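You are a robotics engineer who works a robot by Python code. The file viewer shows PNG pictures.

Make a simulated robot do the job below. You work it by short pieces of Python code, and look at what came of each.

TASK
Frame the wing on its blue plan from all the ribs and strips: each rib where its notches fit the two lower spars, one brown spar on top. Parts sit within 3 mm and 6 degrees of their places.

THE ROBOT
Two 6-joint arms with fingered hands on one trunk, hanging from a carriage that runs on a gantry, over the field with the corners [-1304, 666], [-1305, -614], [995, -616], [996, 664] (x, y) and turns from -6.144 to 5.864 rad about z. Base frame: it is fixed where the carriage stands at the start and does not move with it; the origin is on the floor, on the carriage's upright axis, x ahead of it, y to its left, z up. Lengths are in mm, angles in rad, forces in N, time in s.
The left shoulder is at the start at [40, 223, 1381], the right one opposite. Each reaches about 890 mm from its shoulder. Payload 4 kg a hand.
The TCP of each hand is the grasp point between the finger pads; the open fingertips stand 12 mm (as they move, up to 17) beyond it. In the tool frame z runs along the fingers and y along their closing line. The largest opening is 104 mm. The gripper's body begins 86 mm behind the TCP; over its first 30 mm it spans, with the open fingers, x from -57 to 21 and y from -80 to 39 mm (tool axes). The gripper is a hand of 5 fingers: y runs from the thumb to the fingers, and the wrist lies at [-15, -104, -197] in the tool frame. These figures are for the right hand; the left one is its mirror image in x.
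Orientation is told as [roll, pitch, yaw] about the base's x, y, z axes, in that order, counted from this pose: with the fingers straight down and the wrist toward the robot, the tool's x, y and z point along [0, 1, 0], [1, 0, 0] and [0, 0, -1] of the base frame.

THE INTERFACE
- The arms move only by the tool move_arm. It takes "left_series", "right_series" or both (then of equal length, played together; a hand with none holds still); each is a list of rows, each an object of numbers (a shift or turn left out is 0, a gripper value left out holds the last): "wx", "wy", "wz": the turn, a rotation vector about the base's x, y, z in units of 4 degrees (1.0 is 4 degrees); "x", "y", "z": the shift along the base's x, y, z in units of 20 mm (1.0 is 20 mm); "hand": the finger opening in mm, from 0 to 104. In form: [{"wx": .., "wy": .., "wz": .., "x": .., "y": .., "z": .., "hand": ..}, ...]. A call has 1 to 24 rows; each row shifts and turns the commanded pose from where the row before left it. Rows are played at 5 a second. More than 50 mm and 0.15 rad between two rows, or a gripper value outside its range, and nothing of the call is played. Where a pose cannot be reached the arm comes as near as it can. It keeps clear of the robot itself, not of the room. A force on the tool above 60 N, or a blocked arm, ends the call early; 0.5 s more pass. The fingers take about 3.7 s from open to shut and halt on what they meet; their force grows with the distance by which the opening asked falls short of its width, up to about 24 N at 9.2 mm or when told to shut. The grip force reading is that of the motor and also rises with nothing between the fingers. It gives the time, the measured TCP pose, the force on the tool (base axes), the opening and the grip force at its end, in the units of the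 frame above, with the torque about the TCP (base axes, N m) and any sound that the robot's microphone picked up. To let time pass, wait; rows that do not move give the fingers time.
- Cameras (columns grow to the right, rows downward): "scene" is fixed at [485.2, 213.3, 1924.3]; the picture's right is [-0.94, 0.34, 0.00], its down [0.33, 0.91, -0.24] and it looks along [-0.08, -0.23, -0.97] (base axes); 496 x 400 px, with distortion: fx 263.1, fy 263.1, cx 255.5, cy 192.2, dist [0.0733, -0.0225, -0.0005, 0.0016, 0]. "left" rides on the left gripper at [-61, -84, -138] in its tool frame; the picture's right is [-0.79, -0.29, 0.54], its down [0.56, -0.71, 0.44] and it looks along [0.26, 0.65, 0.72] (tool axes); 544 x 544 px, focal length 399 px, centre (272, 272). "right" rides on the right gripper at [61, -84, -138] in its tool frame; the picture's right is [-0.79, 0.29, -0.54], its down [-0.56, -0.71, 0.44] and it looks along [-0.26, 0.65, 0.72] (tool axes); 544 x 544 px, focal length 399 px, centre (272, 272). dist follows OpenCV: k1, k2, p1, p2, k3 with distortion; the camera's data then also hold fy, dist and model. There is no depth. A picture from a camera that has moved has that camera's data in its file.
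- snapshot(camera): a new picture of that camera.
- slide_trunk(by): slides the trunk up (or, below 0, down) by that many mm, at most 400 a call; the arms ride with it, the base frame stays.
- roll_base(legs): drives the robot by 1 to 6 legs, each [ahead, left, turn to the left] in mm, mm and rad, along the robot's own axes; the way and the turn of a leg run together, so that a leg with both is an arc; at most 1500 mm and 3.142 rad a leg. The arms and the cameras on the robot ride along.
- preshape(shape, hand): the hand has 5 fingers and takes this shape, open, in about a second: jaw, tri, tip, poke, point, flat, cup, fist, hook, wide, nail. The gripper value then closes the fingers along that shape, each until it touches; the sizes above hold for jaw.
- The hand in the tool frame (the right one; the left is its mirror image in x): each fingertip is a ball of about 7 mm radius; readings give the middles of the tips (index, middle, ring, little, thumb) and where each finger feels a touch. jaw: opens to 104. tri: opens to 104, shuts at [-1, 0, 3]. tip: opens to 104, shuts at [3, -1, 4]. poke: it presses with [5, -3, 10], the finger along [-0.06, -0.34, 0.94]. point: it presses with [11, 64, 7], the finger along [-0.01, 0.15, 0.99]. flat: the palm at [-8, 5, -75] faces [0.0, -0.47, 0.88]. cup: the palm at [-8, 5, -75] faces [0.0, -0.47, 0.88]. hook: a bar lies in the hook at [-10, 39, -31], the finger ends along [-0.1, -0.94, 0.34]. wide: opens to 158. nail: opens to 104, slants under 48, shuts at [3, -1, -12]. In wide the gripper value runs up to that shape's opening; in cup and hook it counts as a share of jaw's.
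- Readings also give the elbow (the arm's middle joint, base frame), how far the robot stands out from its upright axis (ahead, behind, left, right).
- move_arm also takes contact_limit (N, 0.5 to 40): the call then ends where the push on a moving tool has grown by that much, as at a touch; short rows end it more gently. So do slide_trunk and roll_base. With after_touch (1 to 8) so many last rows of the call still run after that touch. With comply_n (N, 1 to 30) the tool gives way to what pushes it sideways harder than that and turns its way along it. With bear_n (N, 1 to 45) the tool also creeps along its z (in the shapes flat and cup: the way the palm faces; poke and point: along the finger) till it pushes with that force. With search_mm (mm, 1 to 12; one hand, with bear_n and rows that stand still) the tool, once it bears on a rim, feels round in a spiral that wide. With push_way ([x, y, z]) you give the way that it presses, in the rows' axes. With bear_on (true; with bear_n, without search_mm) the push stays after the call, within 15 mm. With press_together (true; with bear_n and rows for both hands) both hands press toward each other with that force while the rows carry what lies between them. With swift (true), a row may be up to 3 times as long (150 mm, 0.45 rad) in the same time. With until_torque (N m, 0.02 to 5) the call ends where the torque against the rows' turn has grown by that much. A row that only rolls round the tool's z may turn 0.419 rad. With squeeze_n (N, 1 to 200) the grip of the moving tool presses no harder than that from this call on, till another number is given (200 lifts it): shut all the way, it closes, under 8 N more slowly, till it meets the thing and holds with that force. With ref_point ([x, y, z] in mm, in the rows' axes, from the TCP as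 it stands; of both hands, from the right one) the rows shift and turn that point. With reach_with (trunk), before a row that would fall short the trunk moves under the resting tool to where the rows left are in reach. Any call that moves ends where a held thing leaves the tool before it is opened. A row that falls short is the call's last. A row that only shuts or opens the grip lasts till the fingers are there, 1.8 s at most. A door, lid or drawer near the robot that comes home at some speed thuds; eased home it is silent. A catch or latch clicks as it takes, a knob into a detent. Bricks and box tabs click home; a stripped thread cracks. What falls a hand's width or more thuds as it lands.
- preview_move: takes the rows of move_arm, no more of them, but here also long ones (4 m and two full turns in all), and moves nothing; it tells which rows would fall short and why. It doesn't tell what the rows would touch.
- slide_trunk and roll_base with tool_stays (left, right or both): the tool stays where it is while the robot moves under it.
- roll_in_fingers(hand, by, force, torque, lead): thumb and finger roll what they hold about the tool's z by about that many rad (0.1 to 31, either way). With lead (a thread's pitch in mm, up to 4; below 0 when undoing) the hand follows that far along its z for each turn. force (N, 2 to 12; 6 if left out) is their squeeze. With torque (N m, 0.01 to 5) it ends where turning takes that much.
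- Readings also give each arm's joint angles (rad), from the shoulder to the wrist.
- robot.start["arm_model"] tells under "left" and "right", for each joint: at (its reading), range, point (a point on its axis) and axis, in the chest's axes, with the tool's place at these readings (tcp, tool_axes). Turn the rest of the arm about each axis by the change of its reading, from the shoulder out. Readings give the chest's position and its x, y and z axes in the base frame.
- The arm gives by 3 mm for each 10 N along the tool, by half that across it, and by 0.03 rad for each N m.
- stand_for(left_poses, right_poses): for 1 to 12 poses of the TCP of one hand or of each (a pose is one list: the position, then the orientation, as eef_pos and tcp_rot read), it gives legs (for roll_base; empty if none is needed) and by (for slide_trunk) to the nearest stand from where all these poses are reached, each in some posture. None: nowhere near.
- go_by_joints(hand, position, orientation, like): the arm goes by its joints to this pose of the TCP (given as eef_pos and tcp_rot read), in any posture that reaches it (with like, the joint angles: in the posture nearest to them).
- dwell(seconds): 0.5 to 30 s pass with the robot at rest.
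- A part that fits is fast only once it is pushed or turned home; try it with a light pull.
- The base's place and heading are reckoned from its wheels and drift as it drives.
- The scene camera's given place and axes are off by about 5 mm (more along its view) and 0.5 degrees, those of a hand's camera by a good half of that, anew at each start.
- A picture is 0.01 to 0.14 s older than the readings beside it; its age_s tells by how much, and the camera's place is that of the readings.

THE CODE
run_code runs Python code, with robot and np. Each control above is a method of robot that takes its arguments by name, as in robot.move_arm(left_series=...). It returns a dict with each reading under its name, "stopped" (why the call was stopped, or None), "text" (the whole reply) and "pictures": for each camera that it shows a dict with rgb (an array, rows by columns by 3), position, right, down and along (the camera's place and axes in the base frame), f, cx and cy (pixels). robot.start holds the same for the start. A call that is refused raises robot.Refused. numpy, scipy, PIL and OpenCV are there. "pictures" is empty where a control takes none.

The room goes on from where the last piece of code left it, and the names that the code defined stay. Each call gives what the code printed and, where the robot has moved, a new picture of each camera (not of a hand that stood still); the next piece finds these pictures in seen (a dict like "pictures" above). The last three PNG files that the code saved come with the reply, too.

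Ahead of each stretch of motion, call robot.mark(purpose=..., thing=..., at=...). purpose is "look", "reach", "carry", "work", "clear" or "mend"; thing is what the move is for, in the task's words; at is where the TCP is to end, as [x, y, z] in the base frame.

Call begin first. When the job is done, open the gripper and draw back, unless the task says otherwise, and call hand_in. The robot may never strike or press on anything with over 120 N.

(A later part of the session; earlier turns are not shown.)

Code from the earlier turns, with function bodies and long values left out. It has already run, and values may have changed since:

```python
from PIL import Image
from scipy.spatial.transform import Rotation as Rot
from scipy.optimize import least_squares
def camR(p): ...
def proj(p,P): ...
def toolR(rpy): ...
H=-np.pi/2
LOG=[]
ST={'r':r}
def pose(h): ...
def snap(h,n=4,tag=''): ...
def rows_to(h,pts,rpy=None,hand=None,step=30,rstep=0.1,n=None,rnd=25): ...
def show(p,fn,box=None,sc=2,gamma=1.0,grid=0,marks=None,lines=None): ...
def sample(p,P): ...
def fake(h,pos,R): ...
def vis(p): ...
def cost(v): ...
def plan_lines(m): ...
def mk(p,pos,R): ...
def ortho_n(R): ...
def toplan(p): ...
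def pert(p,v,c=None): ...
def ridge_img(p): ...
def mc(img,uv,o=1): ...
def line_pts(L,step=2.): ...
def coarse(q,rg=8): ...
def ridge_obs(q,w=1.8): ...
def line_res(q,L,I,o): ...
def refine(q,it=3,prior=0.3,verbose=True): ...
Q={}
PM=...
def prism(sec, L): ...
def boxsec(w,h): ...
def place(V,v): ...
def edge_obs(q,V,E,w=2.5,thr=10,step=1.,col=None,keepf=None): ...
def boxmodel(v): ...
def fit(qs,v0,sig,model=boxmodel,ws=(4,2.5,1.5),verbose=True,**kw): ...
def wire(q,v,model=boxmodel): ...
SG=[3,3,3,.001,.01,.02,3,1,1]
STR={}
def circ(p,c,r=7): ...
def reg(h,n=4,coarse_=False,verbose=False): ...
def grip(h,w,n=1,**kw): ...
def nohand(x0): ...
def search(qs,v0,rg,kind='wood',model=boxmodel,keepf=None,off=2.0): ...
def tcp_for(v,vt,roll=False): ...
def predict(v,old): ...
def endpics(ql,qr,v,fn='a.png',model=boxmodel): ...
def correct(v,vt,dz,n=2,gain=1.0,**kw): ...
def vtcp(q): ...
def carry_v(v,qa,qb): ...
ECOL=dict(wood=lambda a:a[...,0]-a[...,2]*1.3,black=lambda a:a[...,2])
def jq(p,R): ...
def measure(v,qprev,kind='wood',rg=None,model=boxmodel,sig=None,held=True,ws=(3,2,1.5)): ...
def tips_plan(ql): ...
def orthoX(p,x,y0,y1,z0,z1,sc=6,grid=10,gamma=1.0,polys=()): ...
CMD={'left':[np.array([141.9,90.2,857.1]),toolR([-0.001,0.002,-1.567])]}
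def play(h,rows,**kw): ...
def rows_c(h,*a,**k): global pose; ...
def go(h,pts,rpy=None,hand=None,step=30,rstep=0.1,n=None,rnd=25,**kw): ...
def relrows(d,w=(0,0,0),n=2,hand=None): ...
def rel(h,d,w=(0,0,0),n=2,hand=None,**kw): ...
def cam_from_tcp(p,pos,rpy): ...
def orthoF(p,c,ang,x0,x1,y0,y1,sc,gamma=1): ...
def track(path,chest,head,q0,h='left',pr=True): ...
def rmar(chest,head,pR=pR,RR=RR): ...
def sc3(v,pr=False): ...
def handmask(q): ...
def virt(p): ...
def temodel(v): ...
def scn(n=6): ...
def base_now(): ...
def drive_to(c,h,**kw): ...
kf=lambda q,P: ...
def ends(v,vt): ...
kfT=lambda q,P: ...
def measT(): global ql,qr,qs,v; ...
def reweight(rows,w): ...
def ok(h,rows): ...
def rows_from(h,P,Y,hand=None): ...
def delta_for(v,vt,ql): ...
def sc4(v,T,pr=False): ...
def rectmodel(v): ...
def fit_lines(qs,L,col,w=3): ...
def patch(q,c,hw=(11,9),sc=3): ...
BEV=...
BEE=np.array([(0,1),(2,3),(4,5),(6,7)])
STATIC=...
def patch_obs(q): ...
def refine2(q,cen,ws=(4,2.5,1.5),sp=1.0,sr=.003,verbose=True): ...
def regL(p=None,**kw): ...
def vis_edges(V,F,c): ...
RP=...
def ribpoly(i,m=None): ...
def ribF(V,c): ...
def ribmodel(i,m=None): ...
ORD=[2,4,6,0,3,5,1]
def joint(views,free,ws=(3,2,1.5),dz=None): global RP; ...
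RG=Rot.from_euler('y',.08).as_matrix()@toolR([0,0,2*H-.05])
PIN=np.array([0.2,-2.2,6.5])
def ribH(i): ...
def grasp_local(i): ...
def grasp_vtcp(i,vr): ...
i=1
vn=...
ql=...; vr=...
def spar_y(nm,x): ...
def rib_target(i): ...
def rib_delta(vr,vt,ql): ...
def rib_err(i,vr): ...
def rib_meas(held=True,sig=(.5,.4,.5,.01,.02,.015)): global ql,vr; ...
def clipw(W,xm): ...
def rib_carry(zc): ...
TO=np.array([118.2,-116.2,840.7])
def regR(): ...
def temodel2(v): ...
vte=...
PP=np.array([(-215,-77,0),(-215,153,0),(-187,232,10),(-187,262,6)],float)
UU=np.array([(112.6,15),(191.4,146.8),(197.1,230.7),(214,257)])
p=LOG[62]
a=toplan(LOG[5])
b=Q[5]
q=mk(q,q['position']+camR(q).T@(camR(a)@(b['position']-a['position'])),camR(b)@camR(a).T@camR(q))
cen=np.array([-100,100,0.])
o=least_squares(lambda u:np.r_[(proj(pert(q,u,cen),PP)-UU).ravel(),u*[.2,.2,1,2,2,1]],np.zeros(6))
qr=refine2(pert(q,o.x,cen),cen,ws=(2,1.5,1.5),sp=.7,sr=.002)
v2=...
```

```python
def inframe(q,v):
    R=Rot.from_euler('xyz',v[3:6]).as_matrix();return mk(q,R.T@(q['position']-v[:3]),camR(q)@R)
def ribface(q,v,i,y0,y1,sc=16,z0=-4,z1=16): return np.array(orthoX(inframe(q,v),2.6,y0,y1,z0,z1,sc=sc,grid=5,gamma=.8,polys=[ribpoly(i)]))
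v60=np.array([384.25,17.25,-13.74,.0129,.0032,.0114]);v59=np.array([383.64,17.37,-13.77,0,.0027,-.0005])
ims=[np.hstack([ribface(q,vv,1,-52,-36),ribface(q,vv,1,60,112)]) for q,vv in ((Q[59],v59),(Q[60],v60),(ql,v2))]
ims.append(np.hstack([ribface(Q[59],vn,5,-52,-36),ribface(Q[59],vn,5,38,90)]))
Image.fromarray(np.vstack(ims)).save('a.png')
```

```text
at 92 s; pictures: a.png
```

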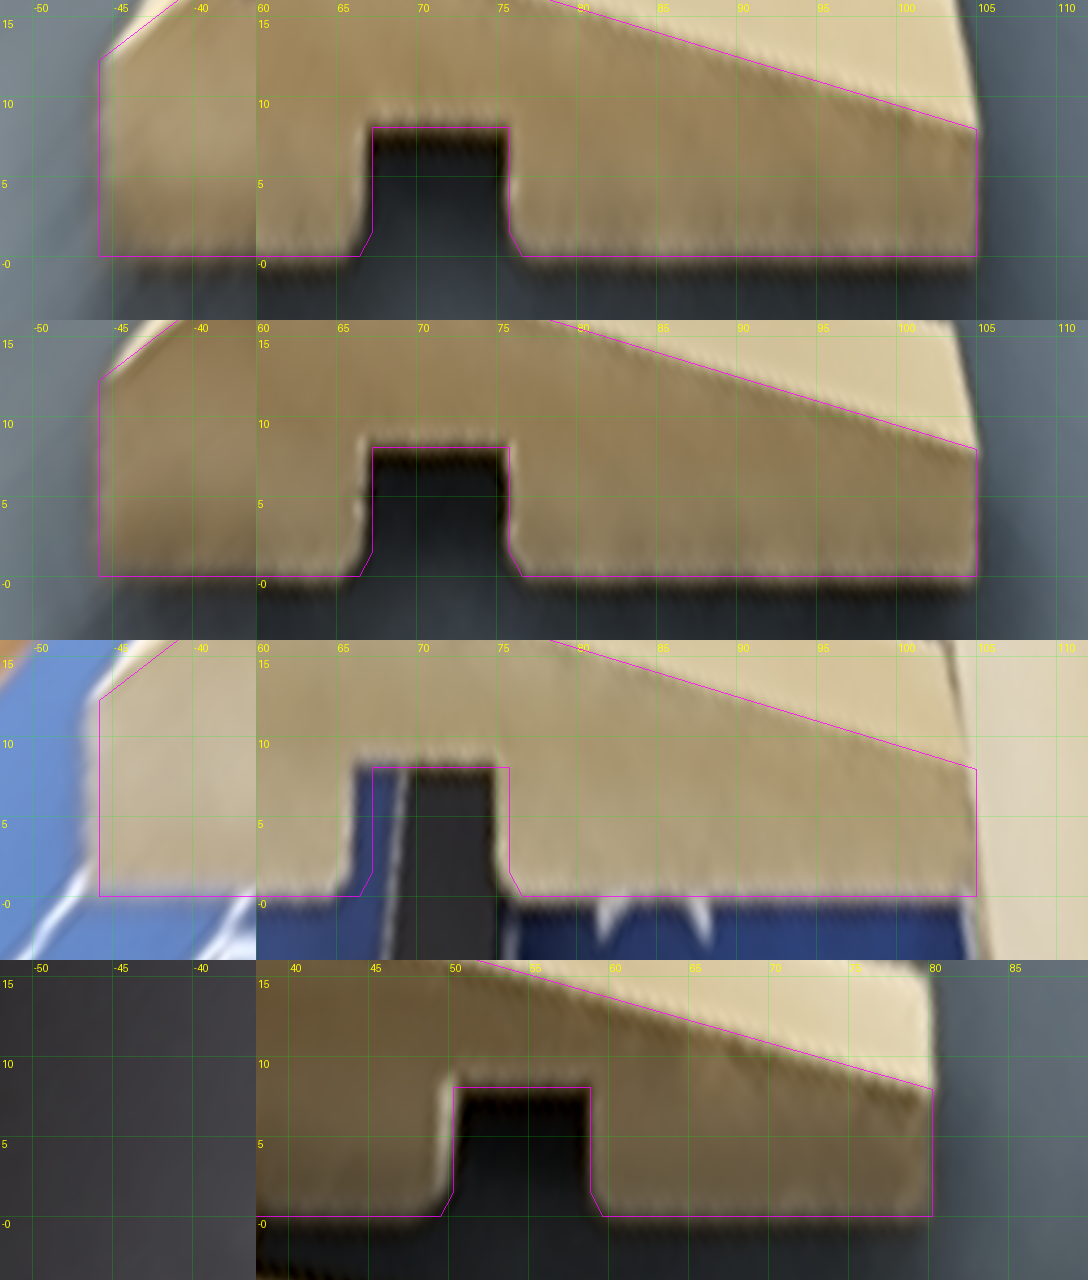

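```python
RP['rw']=4.45;RP['gt']=1.0;RP['gn']=0.8
vr=v2.copy();vr[1]=-1.05
def rib_meas(held=True,sig=(.4,.15,.3,.005,.02,.015),useR=None):
    global ql,vr,qr
    q=regL()
    if held: vr=carry_v(vr,ql,q);print('  pred');rib_err(i,vr)
    ql=q;qs_=[ql];yt=PM['t0']+PM['ts']*55*(i-3)-3.5
    if (i<=2 if useR is None else useR): qr=regR();qs_.append(qr)
    vr=fit(qs_,vr,sig,ribmodel(i),ws=(3,2,1.5),thr=6,step=.7,keepf=lambda q,P:(P[:,1]<yt) if q['cam']=='left' else (P[:,1]>35));rib_err(i,vr)
    show(ql,'a.png',(170,190,520,490),sc=3.2,gamma=.8,lines=wire(ql,vr,ribmodel(i)))
    Image.fromarray(np.vstack([np.array(Image.open('a.png')),np.hstack([ribface(ql,vr,i,-52+2.7*i,-37+2.7*i)[:,:240],ribface(ql,vr,i,round(yt)-45,round(yt)+10)])])).save('a.png')
def rib_correct(z,zfirst=None):
    vt=rib_target(i);d,dR=rib_delta(vr,vt+[0,0,z,0,0,0],ql);w=Rot.from_matrix(dR).as_rotvec();print('cmd',d.round(2),(w*1000).round(1))
    return play('left',relrows(d*[1,1,.3],w,n=2)+relrows(d*[0,0,.7],n=2),contact_limit=4)
rib_correct(10);rib_meas()
```

```text
cmd [ 0.32  1.2  -5.22] [ -9.5 -17.7 -40.2]
left pos [6.9, -98.9, 879.3] rot [0.02, -0.061, 3.038] F [-0.6, 0.0, -0.4] T [-0.01, 0.0, 0.0] open 1.7 gf 9.6
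    None ['left_touch: [[-6.4, 2.5, 2.6], [10.4, 0.5, 2.4], -, -, [0.4, -2.8, 2.7]]', "left joints allow a turn about the tool's z of: [0.524, -2.967]"]
  reg2 63 n [213, 114, 54, 137, 51, 0] 0 med [0.12, 0.42, 0.2, 0.18, 0.05, 0] du [-0.79  2.31 -0.33] [-0.7 -1.7  0.6] sd [0.06 0.1  0.11]
  vtcp [-112.09   19.61   38.27] [  24.   -56.2 3038.6] TO [ 119.  -118.5  841. ] cmd- [ 119.2 -116.5  840.9]
  pred
  front notch [-0.5   0.47  9.68] rear notch [-0.45  0.65 10.01] lean -0
  reg2 64 n [112, 167, 202, 195, 253, 370] 2 med [0.1, 0.79, 0.2, 0.5, 0.3, 0.19] du [-0.12 -0.03 -0.09] [0.  0.2 0.1] sd [0.16 0.18 0.17]
fit [-110.51    0.34    9.57] rpy mrad [ 6.9 -2.  -0.2] [] [335, 301] rms 0.26
  front notch [-0.51  0.44  9.57] rear notch [-0.49  0.62 10.07] lean -2
at 93 s; pictures: scene, left, a.png
```

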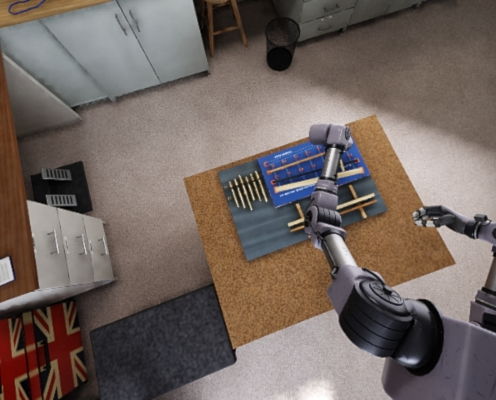

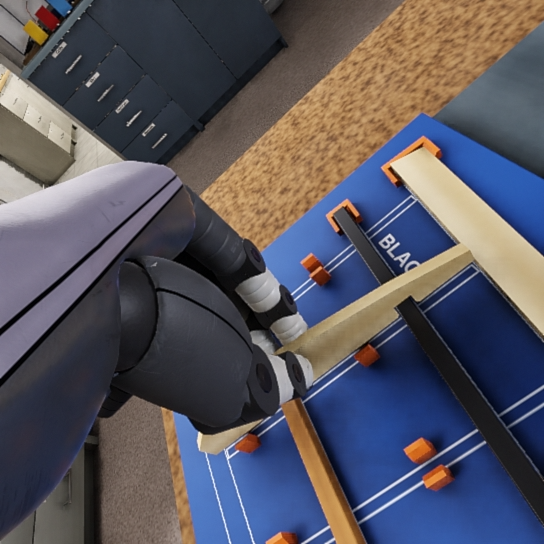

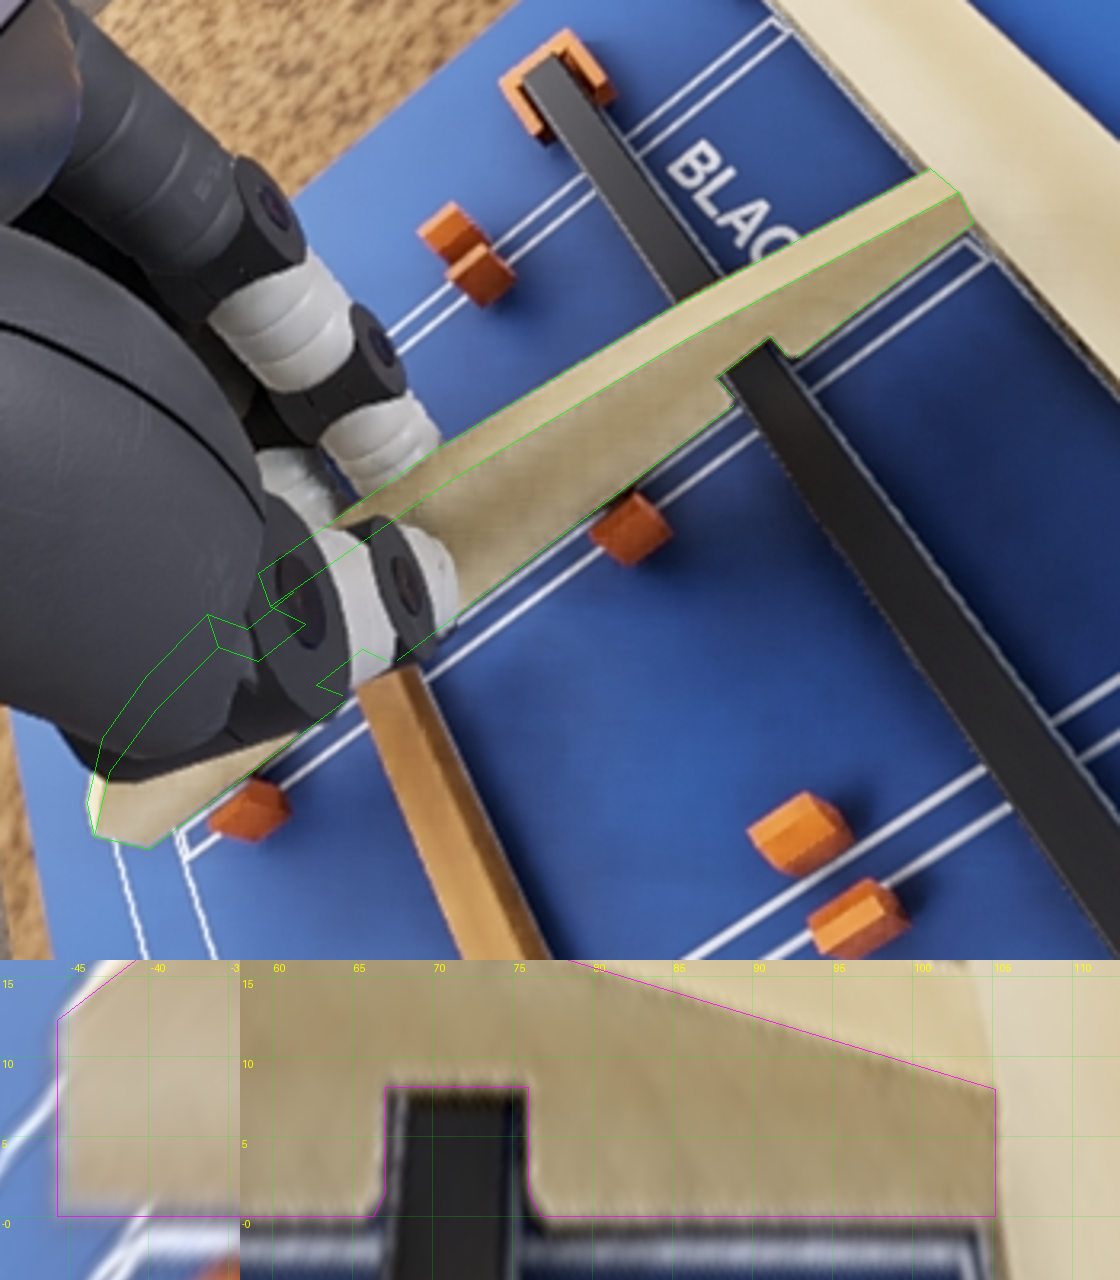

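```python
def rib_down(lim=4):
    vt=rib_target(i);c=place(np.array([[0,10,0.]]),vr)[0];d=np.array([vt[0]-c[0],vt[1]-vr[1],0])*0.8
    return play('left',relrows(d+[0,0,-1],n=1)+relrows([0,0,-(c[2]+1)],n=7),contact_limit=lim)
rib_down();rib_meas()
```

```text
left pos [6.7, -98.0, 869.3] rot [0.02, -0.061, 3.038] F [-0.8, 0.1, 2.7] T [-0.01, 0.06, 0.0] open 1.6 gf 10.5
    None ['left_touch: [[-6.9, 2.2, 3.1], [8.8, 0.5, 2.9], -, -, [0.1, -3.0, 3.6]]', "left joints allow a turn about the tool's z of: [0.524, -2.967]"]
  reg2 65 n [194, 115, 49, 115, 57, 0] 0 med [0.1, 0.39, 0.22, 0.28, 0.1, 0] du [-0.02  1.03 -0.08] [-3.7 -0.8  1.4] sd [0.05 0.09 0.11]
  vtcp [-111.52   19.23   28.52] [  27.1  -56.8 3039.2] TO [ 118.2 -117.2  840.8] cmd- [ 119.1 -116.6  839. ]
  pred
  front notch [ 0.05 -0.02 -0.12] rear notch [0.01 0.16 0.16] lean -1
  reg2 66 n [117, 152, 194, 200, 243, 371] 2 med [0.07, 0.81, 0.33, 0.47, 0.33, 0.18] du [ 0.06 -0.13  0.08] [-0.1  0.2  0.1] sd [0.16 0.18 0.17]
fit [-109.96    0.02    0.03] rpy mrad [5.  9.3 3.4] [] [325, 299] rms 0.24
  front notch [0.04 0.12 0.03] rear notch [-0.2   0.3   0.38] lean 9
at 95 s; pictures: scene, left, a.png
```

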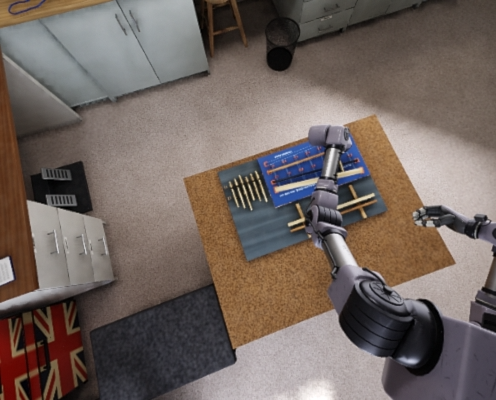

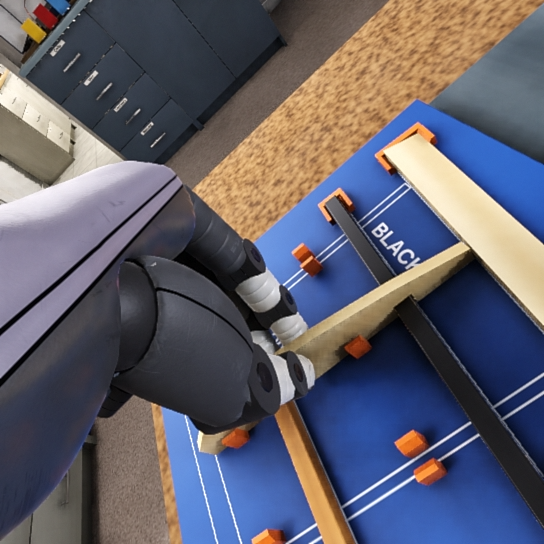

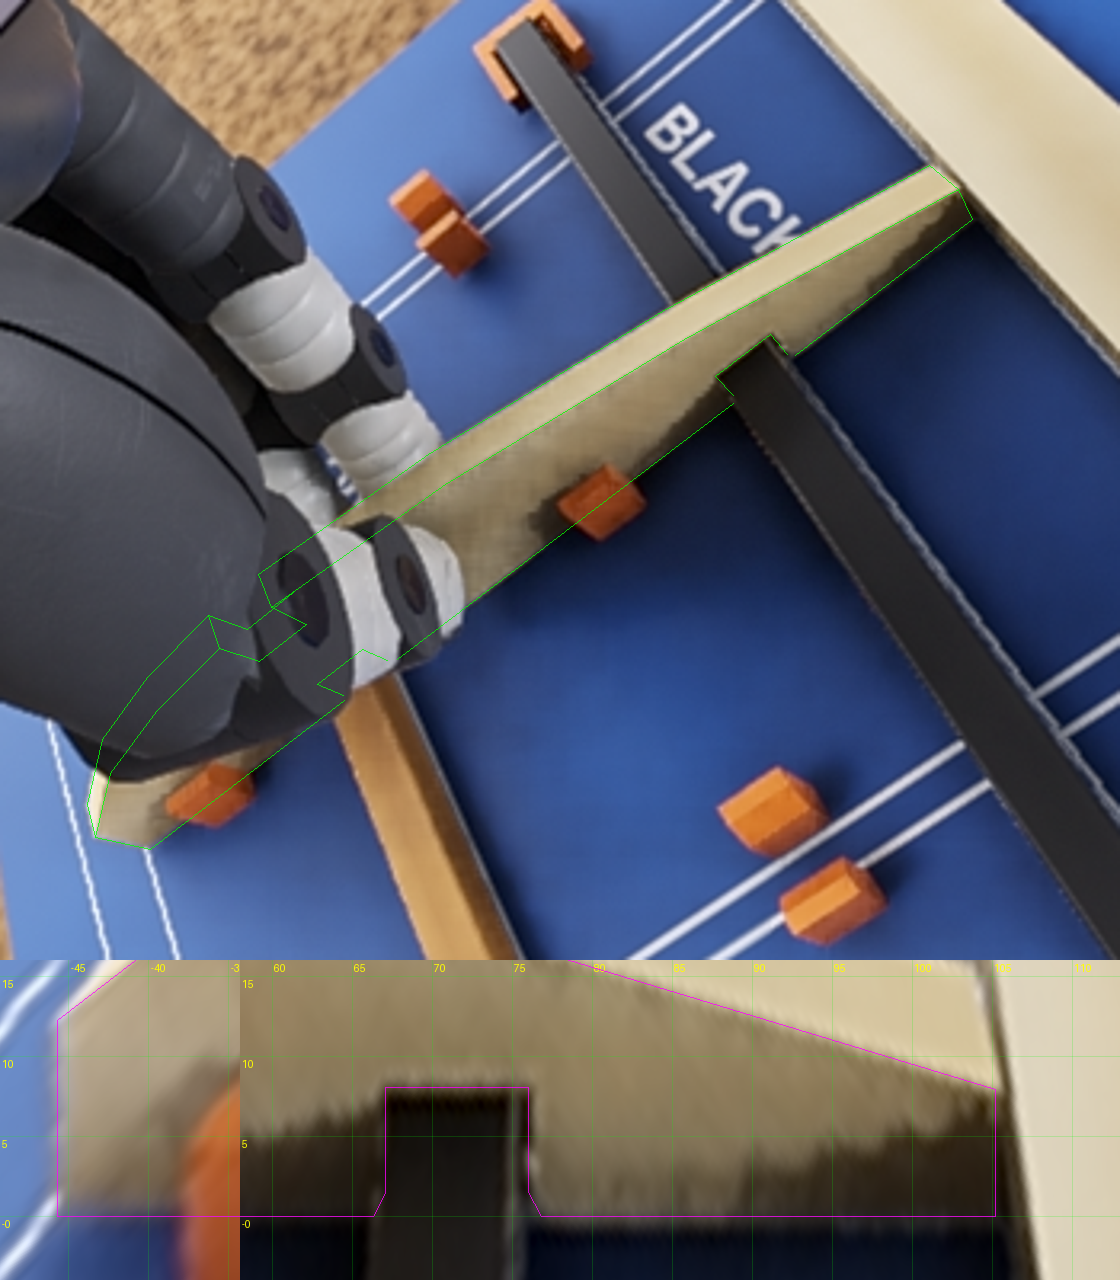

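```python
PLACED={}
RX={k:239.6+24*j for j,k in enumerate(ORD)}
def grasp_vtcp(i,vr): return place(grasp_local(i)[None],vr)[0]-RG@PIN
def rib_release_and_hover(nxt,xoff=2.0):
    global i,vr,ql,TO,vn
    PLACED[i]=vr.copy();p0=CMD['left'][0].copy()
    robot.mark(purpose='clear',thing='rib %d'%(i+1),at=[float(x) for x in p0+[0,0,30]])
    play('left',[dict(hand=12.,z=0.06)])
    if ST['r']['left_opening']<8: play('left',[dict(hand=12.)])
    i=nxt;vr=np.array([RX[i],17.4,-13.8,0,0,0]);TO=np.array([118.5,-117.5,840.4])
    g=grasp_vtcp(i,vr)+[118.6,-117.2,841.1];p0=CMD['left'][0].copy()
    rows=rows_c('left',[[p0[0],p0[1],902],[g[0]+xoff,g[1],902],g+[xoff,0,25]],RG,hand=12,step=32,rnd=14,n=int(min(24,9+abs(g[0]-p0[0])/36)))
    for w in rows[len(rows)//2:]: w['hand']=8.
    if ok('left',rows):
        robot.mark(purpose='reach',thing='rib %d'%(i+1),at=[float(x) for x in g])
        r=play('left',rows);print([r['left_fingertips'][k] for k in (0,1,4)]);hover_meas()
def hover_meas():
    global vr,ql,vn
    ql=regL(sp=.7,sr=.002);L=[]
    vr=fit([ql],vr,[1.5,1.5,.3,.002,.03,.005],ribmodel(i),ws=(4,2.5,1.5),thr=6,step=.7);L+=wire(ql,vr,ribmodel(i))
    j=ORD.index(i)
    if j>0: k=ORD[j-1];vn=fit([ql],np.r_[RX[k],17.4,-13.8,0,0,0],[1.5,1.5,.3,.002,.03,.005],ribmodel(k),ws=(4,2.5,1.5),thr=6,step=.7);L+=wire(ql,vn,ribmodel(k))
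    print('to grasp',grasp_vtcp(i,vr)-vtcp(ql)[0])
    show(ql,'a.png',(80,0,544,500),sc=2.6,lines=L)
rib_release_and_hover(5)
```

```text
left pos [6.6, -98.0, 869.3] rot [0.021, -0.059, 3.038] F [0.0, -0.3, -0.3] T [0.01, 0.0, 0.04] open 3.0 gf 0.0
    None ['left_touch: [[-7.6, 1.9, 2.9], [9.4, -0.1, 4.0], -, -, [0.9, -4.3, 4.5]]', "left joints allow a turn about the tool's z of: [0.524, -2.967]"]
left pos [6.5, -98.1, 869.4] rot [0.02, -0.061, 3.039] F [-0.6, 0.0, 0.0] T [0.02, 0.04, 0.0] open 12.2 gf 0.1
    None ['left_mean force: [0.19, 0.5, -0.12]', 'right_mean force: [0.21, -0.12, -0.04]', "left joints allow a turn about the tool's z of: [0.524, -2.967]"]
every row is in reach
left pos [478.4, -83.4, 876.5] rot [0.007, -0.08, 3.093] F [0.6, 0.7, -0.3] T [0.01, -0.04, 0.0] open 8.9 gf 0.0
    None ["left joints allow a turn about the tool's z of: [0.524, -0.698]"]
[[-5.6, 11.6, 4.1], [10.2, 11.6, 3.3], [0.4, -11.6, 2.4]]
  reg2 67 n [288, 393, 277, 280, 462, 0] 4 med [0.16, 0.32, 0.43, 0.42, 0.13, 0] du [ 0.08 -0.36  0.03] [-1.2  1.  -1.8] sd [0.4  0.24 0.37]
  vtcp [359.98  33.74  36.13] [  11.8  -77.9 3091.1] TO [ 118.4 -117.1  840.4] cmd- [ 118.6 -117.2  840.9]
fit [360.2   17.47 -13.84] rpy mrad [-0.2  2.5 -1.9] [] [301] rms 0.18
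fit [335.84  17.5  -13.77] rpy mrad [-0.   3.1 -1.1] [] [319] rms 0.13
to grasp [ -1.37    0.038 -25.264]
at 102 s; pictures: scene, left, a.png
```

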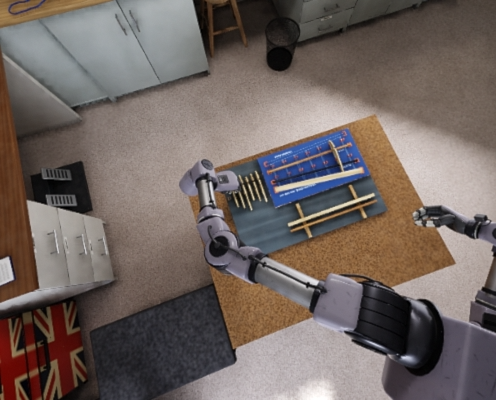

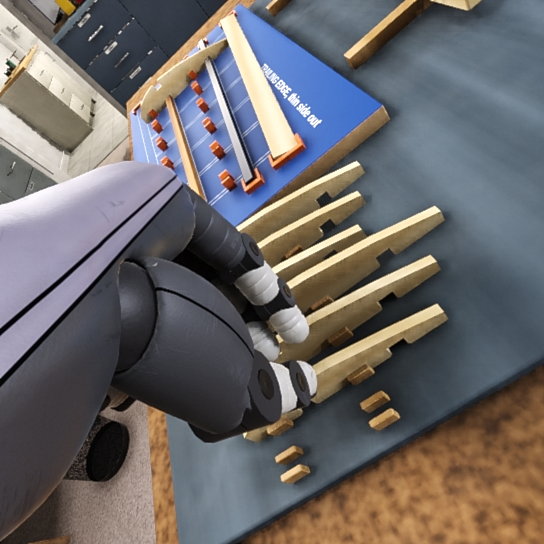

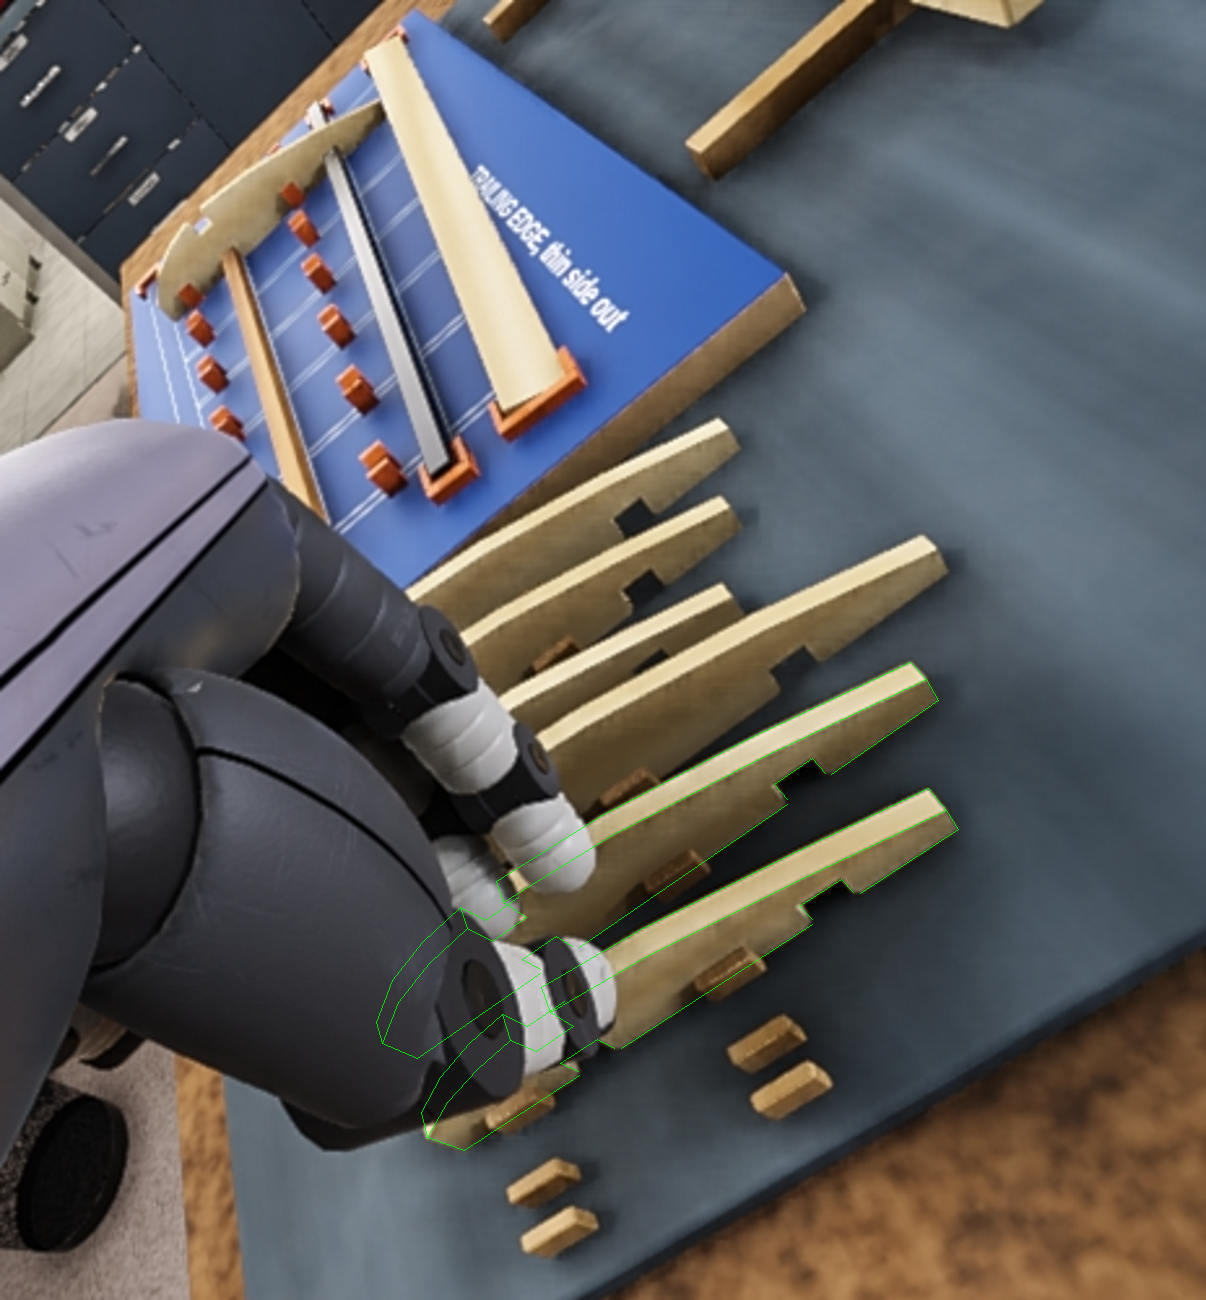

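```python
def rib_pick(xoff=2.0):
    global vr,ql
    d=grasp_vtcp(i,vr)-vtcp(ql)[0]
    r=play('left',relrows([d[0]+xoff,d[1],d[2]*.25],n=1)+relrows([0,0,d[2]*.75],n=4),contact_limit=2.5)
    if r['stopped']: return False
    r=play('left',[dict(x=-(xoff-.3)/20,hand=1.2),dict(hand=1.2)],squeeze_n=10)
    ql=regL(sp=.7,sr=.002)
    vr=fit([ql],vr,[1,.5,.3,.004,.03,.02],ribmodel(i),ws=(4,2.5,1.5),thr=6,step=.7)
    print('to grasp',grasp_vtcp(i,vr)-vtcp(ql)[0])
    show(ql,'b.png',(170,190,520,490),sc=2.5,lines=wire(ql,vr,ribmodel(i)))
    return r['left_finger_force']>6
def spring(w):
    global vr
    c=place(grasp_local(i)[None],vr)[0];dR=Rot.from_rotvec(w).as_matrix()
    vr=np.r_[c+dR@(vr[:3]-c),Rot.from_matrix(dR@Rot.from_euler('xyz',vr[3:]).as_matrix()).as_euler('xyz')]
if rib_pick():
    spring([.015,.012,.03]);TO=np.array([118.4,-117.5,840.7])
    if rib_carry(34): rib_meas(sig=(.7,.2,.4,.006,.03,.03))
```

```text
left pos [478.8, -84.8, 856.6] rot [0.007, -0.08, 3.093] F [-0.5, 0.6, 2.8] T [0.01, 0.05, -0.03] open 8.8 gf 0.0
    stopped in row 5 (left hand): the force on the tool changed by as much as was asked; the commanded pose now lies on the row's line, as far along as the tool got ['left_touch: [-, [11.3, 27.0, 2.5], -, -, -]', "left joints allow a turn about the tool's z of: [0.175, -1.047]", "stopped in row 5 (left hand): the force on the tool changed by as much as was asked; the commanded pose now lies on the row's line, as far along as the tool got"]
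at 103 s; pictures: scene, left
```

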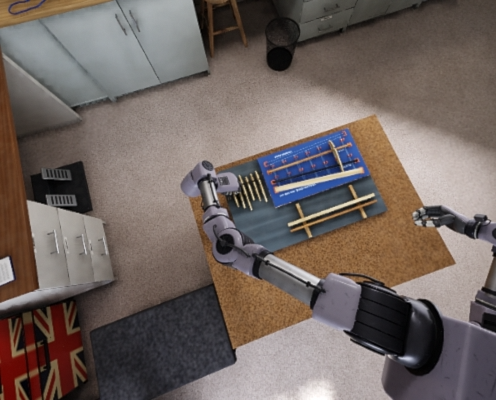

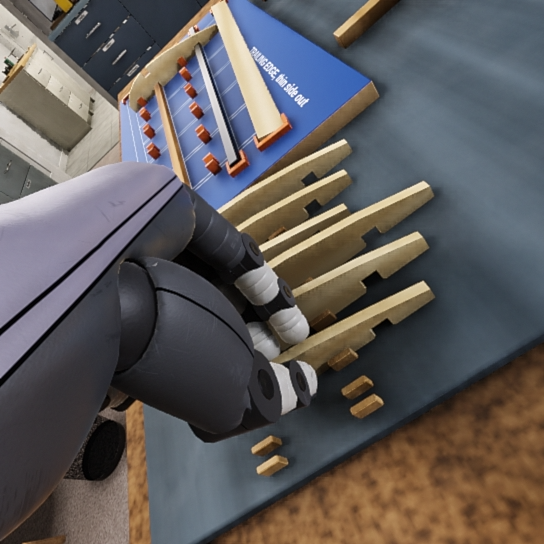

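```python
print(ST['r']['left_fingertips']);hover_meas()
a,R=vtcp(ql);tt=a+R@[-2,-.7,3]
T=tt+np.array([ST['r']['left_fingertips'][k] for k in (0,1,4)]+[[11.3,27,2.5]])@R.T;print(T)
show(ql,'a.png',(200,240,400,420),sc=7,gamma=.6,lines=wire(ql,vr,ribmodel(i))+wire(ql,vn,ribmodel(3))+[circ(ql,t) for t in T[:3]]+[circ(ql,T[3],1)])
show(LOG[55],'b.png',(0,40,110,170),sc=9,gamma=.7)
show(LOG[57],'c.png',(0,40,110,170),sc=9,gamma=.7)
```

```text
[[-5.6, 11.6, 4.1], [10.0, 10.1, 4.5], [26.0, -8.0, -54.3], [41.3, -9.8, -62.0], [0.4, -11.6, 2.4]]
  reg2 68 n [222, 322, 286, 219, 462, 0] 4 med [0.18, 0.45, 0.51, 0.44, 0.13, 0] du [-0.06  0.26  0.23] [-1.5  0.8 -2. ] sd [0.42 0.24 0.35]
  vtcp [360.24  32.96  16.43] [  12.   -77.8 3090.9] TO [ 118.6 -117.8  840.2] cmd- [ 118.6 -117.8  840.2]
fit [359.16  17.39 -13.84] rpy mrad [-0.3 14.7 -2.5] [] [280] rms 0.18
fit [336.28  17.29 -13.7 ] rpy mrad [   0.3 -126.6    0.2] [] [278] rms 0.17
to grasp [-2.429  0.744 -5.572]
[[349.207  41.044  10.112]
 [349.892  25.386   9.784]
 [372.141  33.893  10.076]
 [333.157  24.958  13.106]]
at 103 s; pictures: a.png, b.png, c.png
```

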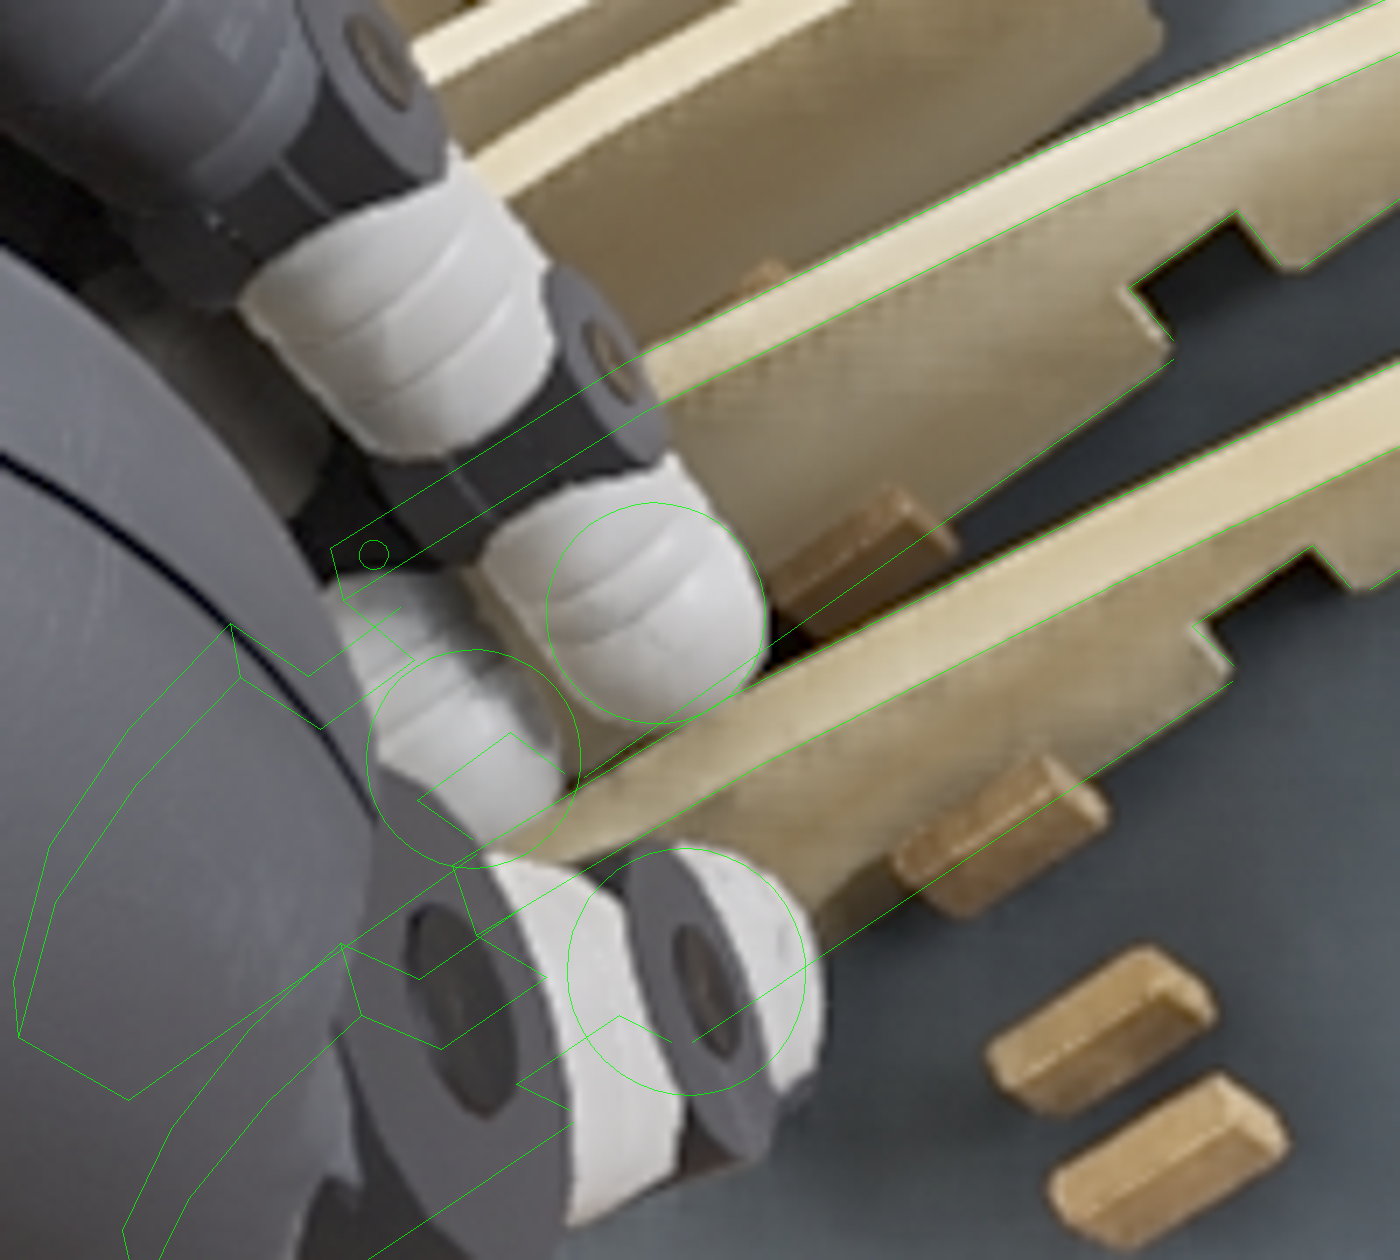

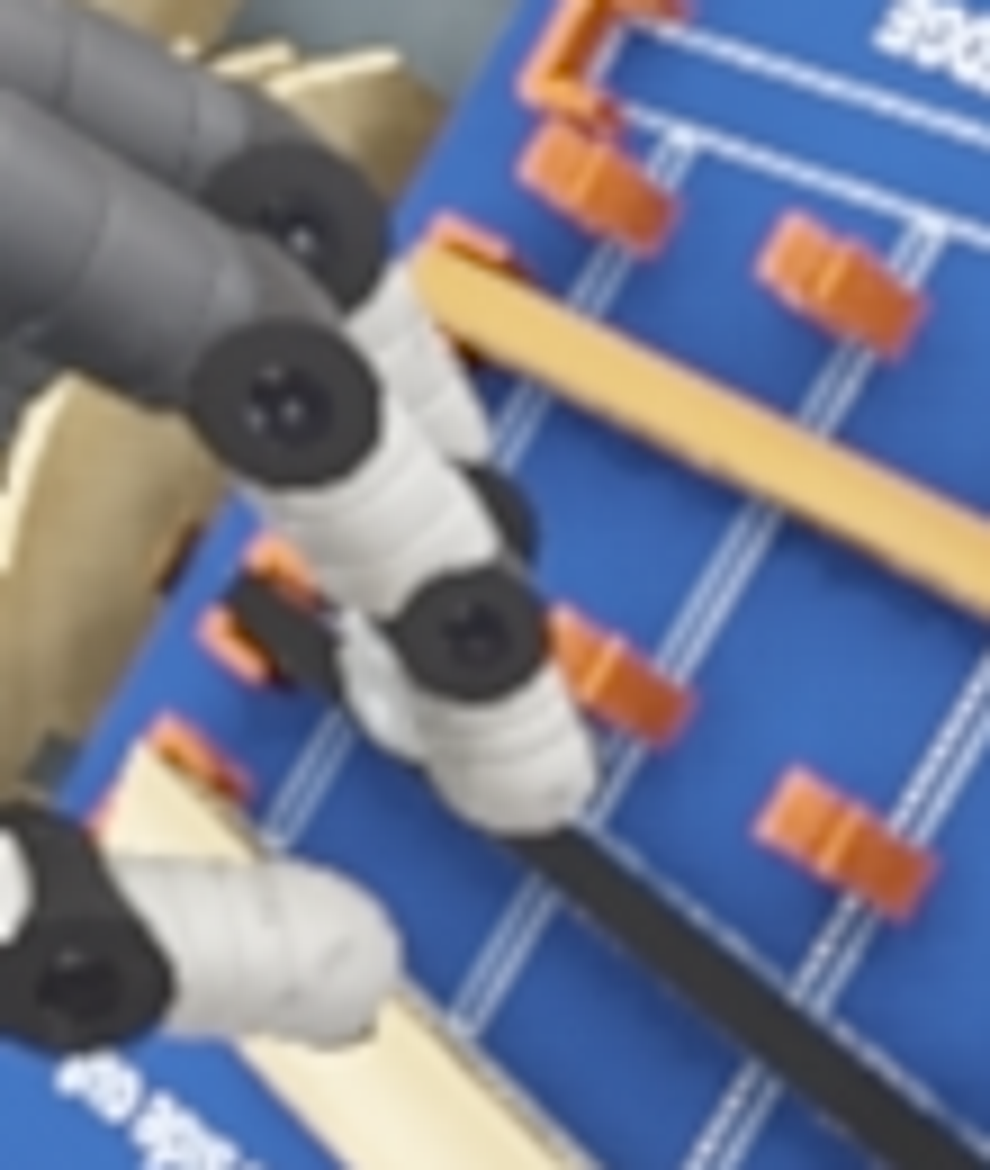

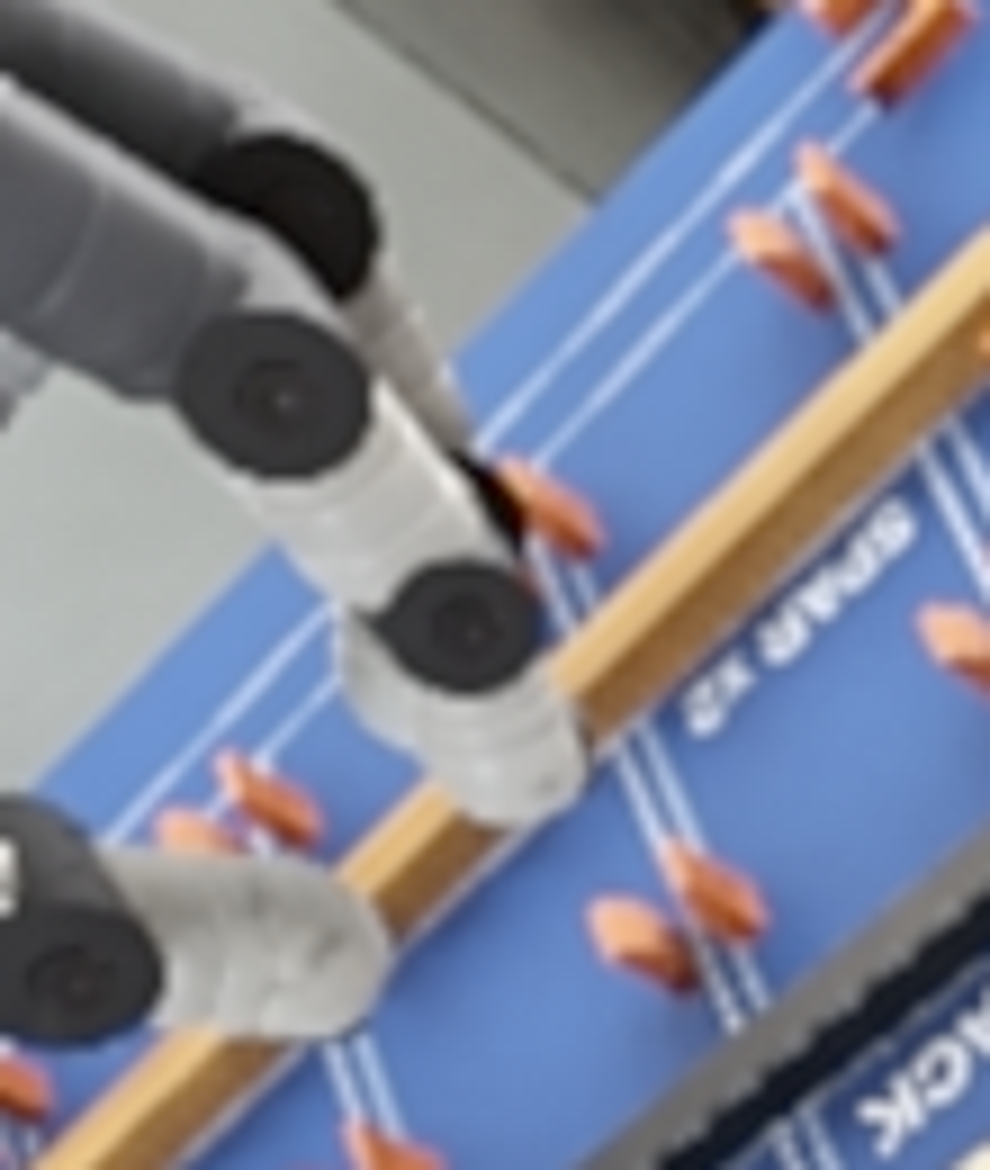

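```python
def RGt(phi): return Rot.from_euler('y',phi).as_matrix()@toolR([0,0,2*H-.05])
def grasp_local(i): return np.array([0,[19,18.5,18,17,16.5,16,15.2][i],ribH(i)-[8,8.3,8,5.2,5.5,5.4,5.4][i]])
def grasp_pose(i,xr,yr,phi,lean): return place(grasp_local(i)[None],np.array([xr,yr,-13.6,0,lean,0]))[0]-RGt(phi)@PIN
a,R=vtcp(ql);g=grasp_pose(5,359.5,17.4,.25,.12);d=g-a+[2.6,0,0];w=Rot.from_matrix(RGt(.25)@CMD['left'][1].T).as_rotvec();print(d,w)
robot.mark(purpose='reach',thing='rib 6',at=[float(x) for x in g+TO])
r=play('left',relrows([d[0],d[1],-1.5],w,n=3)+relrows([0,0,d[2]+1.5],n=2),contact_limit=3)
ql=regL(sp=.7,sr=.002)
def leanfit(k,leans,x0=None):
    best=None
    for l in leans:
        vv=fit([ql],np.r_[RX[k] if x0 is None else x0,17.4,-13.7,0,l,0],[1,1,.3,.004,.04,.01],ribmodel(k),ws=(3,2,1.5),thr=6,step=.7,verbose=False)
        V,F=ribmodel(k)(vv);E=np.array(vis_edges(V,F,ql['position'])[0]);I,o=edge_obs(ql,V,E,1.5,thr=6,step=.7);n=(np.abs(line_res(ql,V[E],I,o))<.5).sum()
        if best is None or n>best[0]: best=(n,vv)
    print('  rib',k+1,best[0],best[1][:3].round(2),(best[1][3:]*1000).round());return best[1]
vr=leanfit(5,(0,.05,.1,.14));vn=leanfit(3,(0,-.05,-.1));print('to grasp',g-vtcp(ql)[0])
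show(ql,'a.png',(170,190,520,490),sc=3.5,lines=wire(ql,vr,ribmodel(5))+wire(ql,vn,ribmodel(3)))
```

```text
[ 3.681  0.749 -3.881] [ 0.003  0.17  -0.002]
left pos [479.5, -82.1, 854.9] rot [0.007, -0.187, 3.09] F [0.5, 0.4, -0.5] T [-0.04, -0.01, -0.01] open 9.0 gf 0.1
    None ["left joints allow a turn about the tool's z of: [0.0, -1.047]"]
  reg2 69 n [98, 347, 240, 206, 462, 0] 4 med [0.3, 0.4, 0.32, 0.41, 0.11, 0] du [-0.01 -0.54 -0.14] [-0.5  1.2  0.5] sd [0.51 0.25 0.37]
  vtcp [360.99  34.86  14.36] [  11.  -185.2 3090.4] TO [ 118.5 -117.   840.5] cmd- [ 121.5 -118.9  838.4]
  rib 6 240 [359.36  17.2  -13.7 ] [ 0. 22.  1.]
  rib 4 278 [336.18  17.17 -13.62] [   1. -100.   -1.]
to grasp [ 0.329 -1.146 -1.807]
at 105 s; pictures: scene, left, a.png
```

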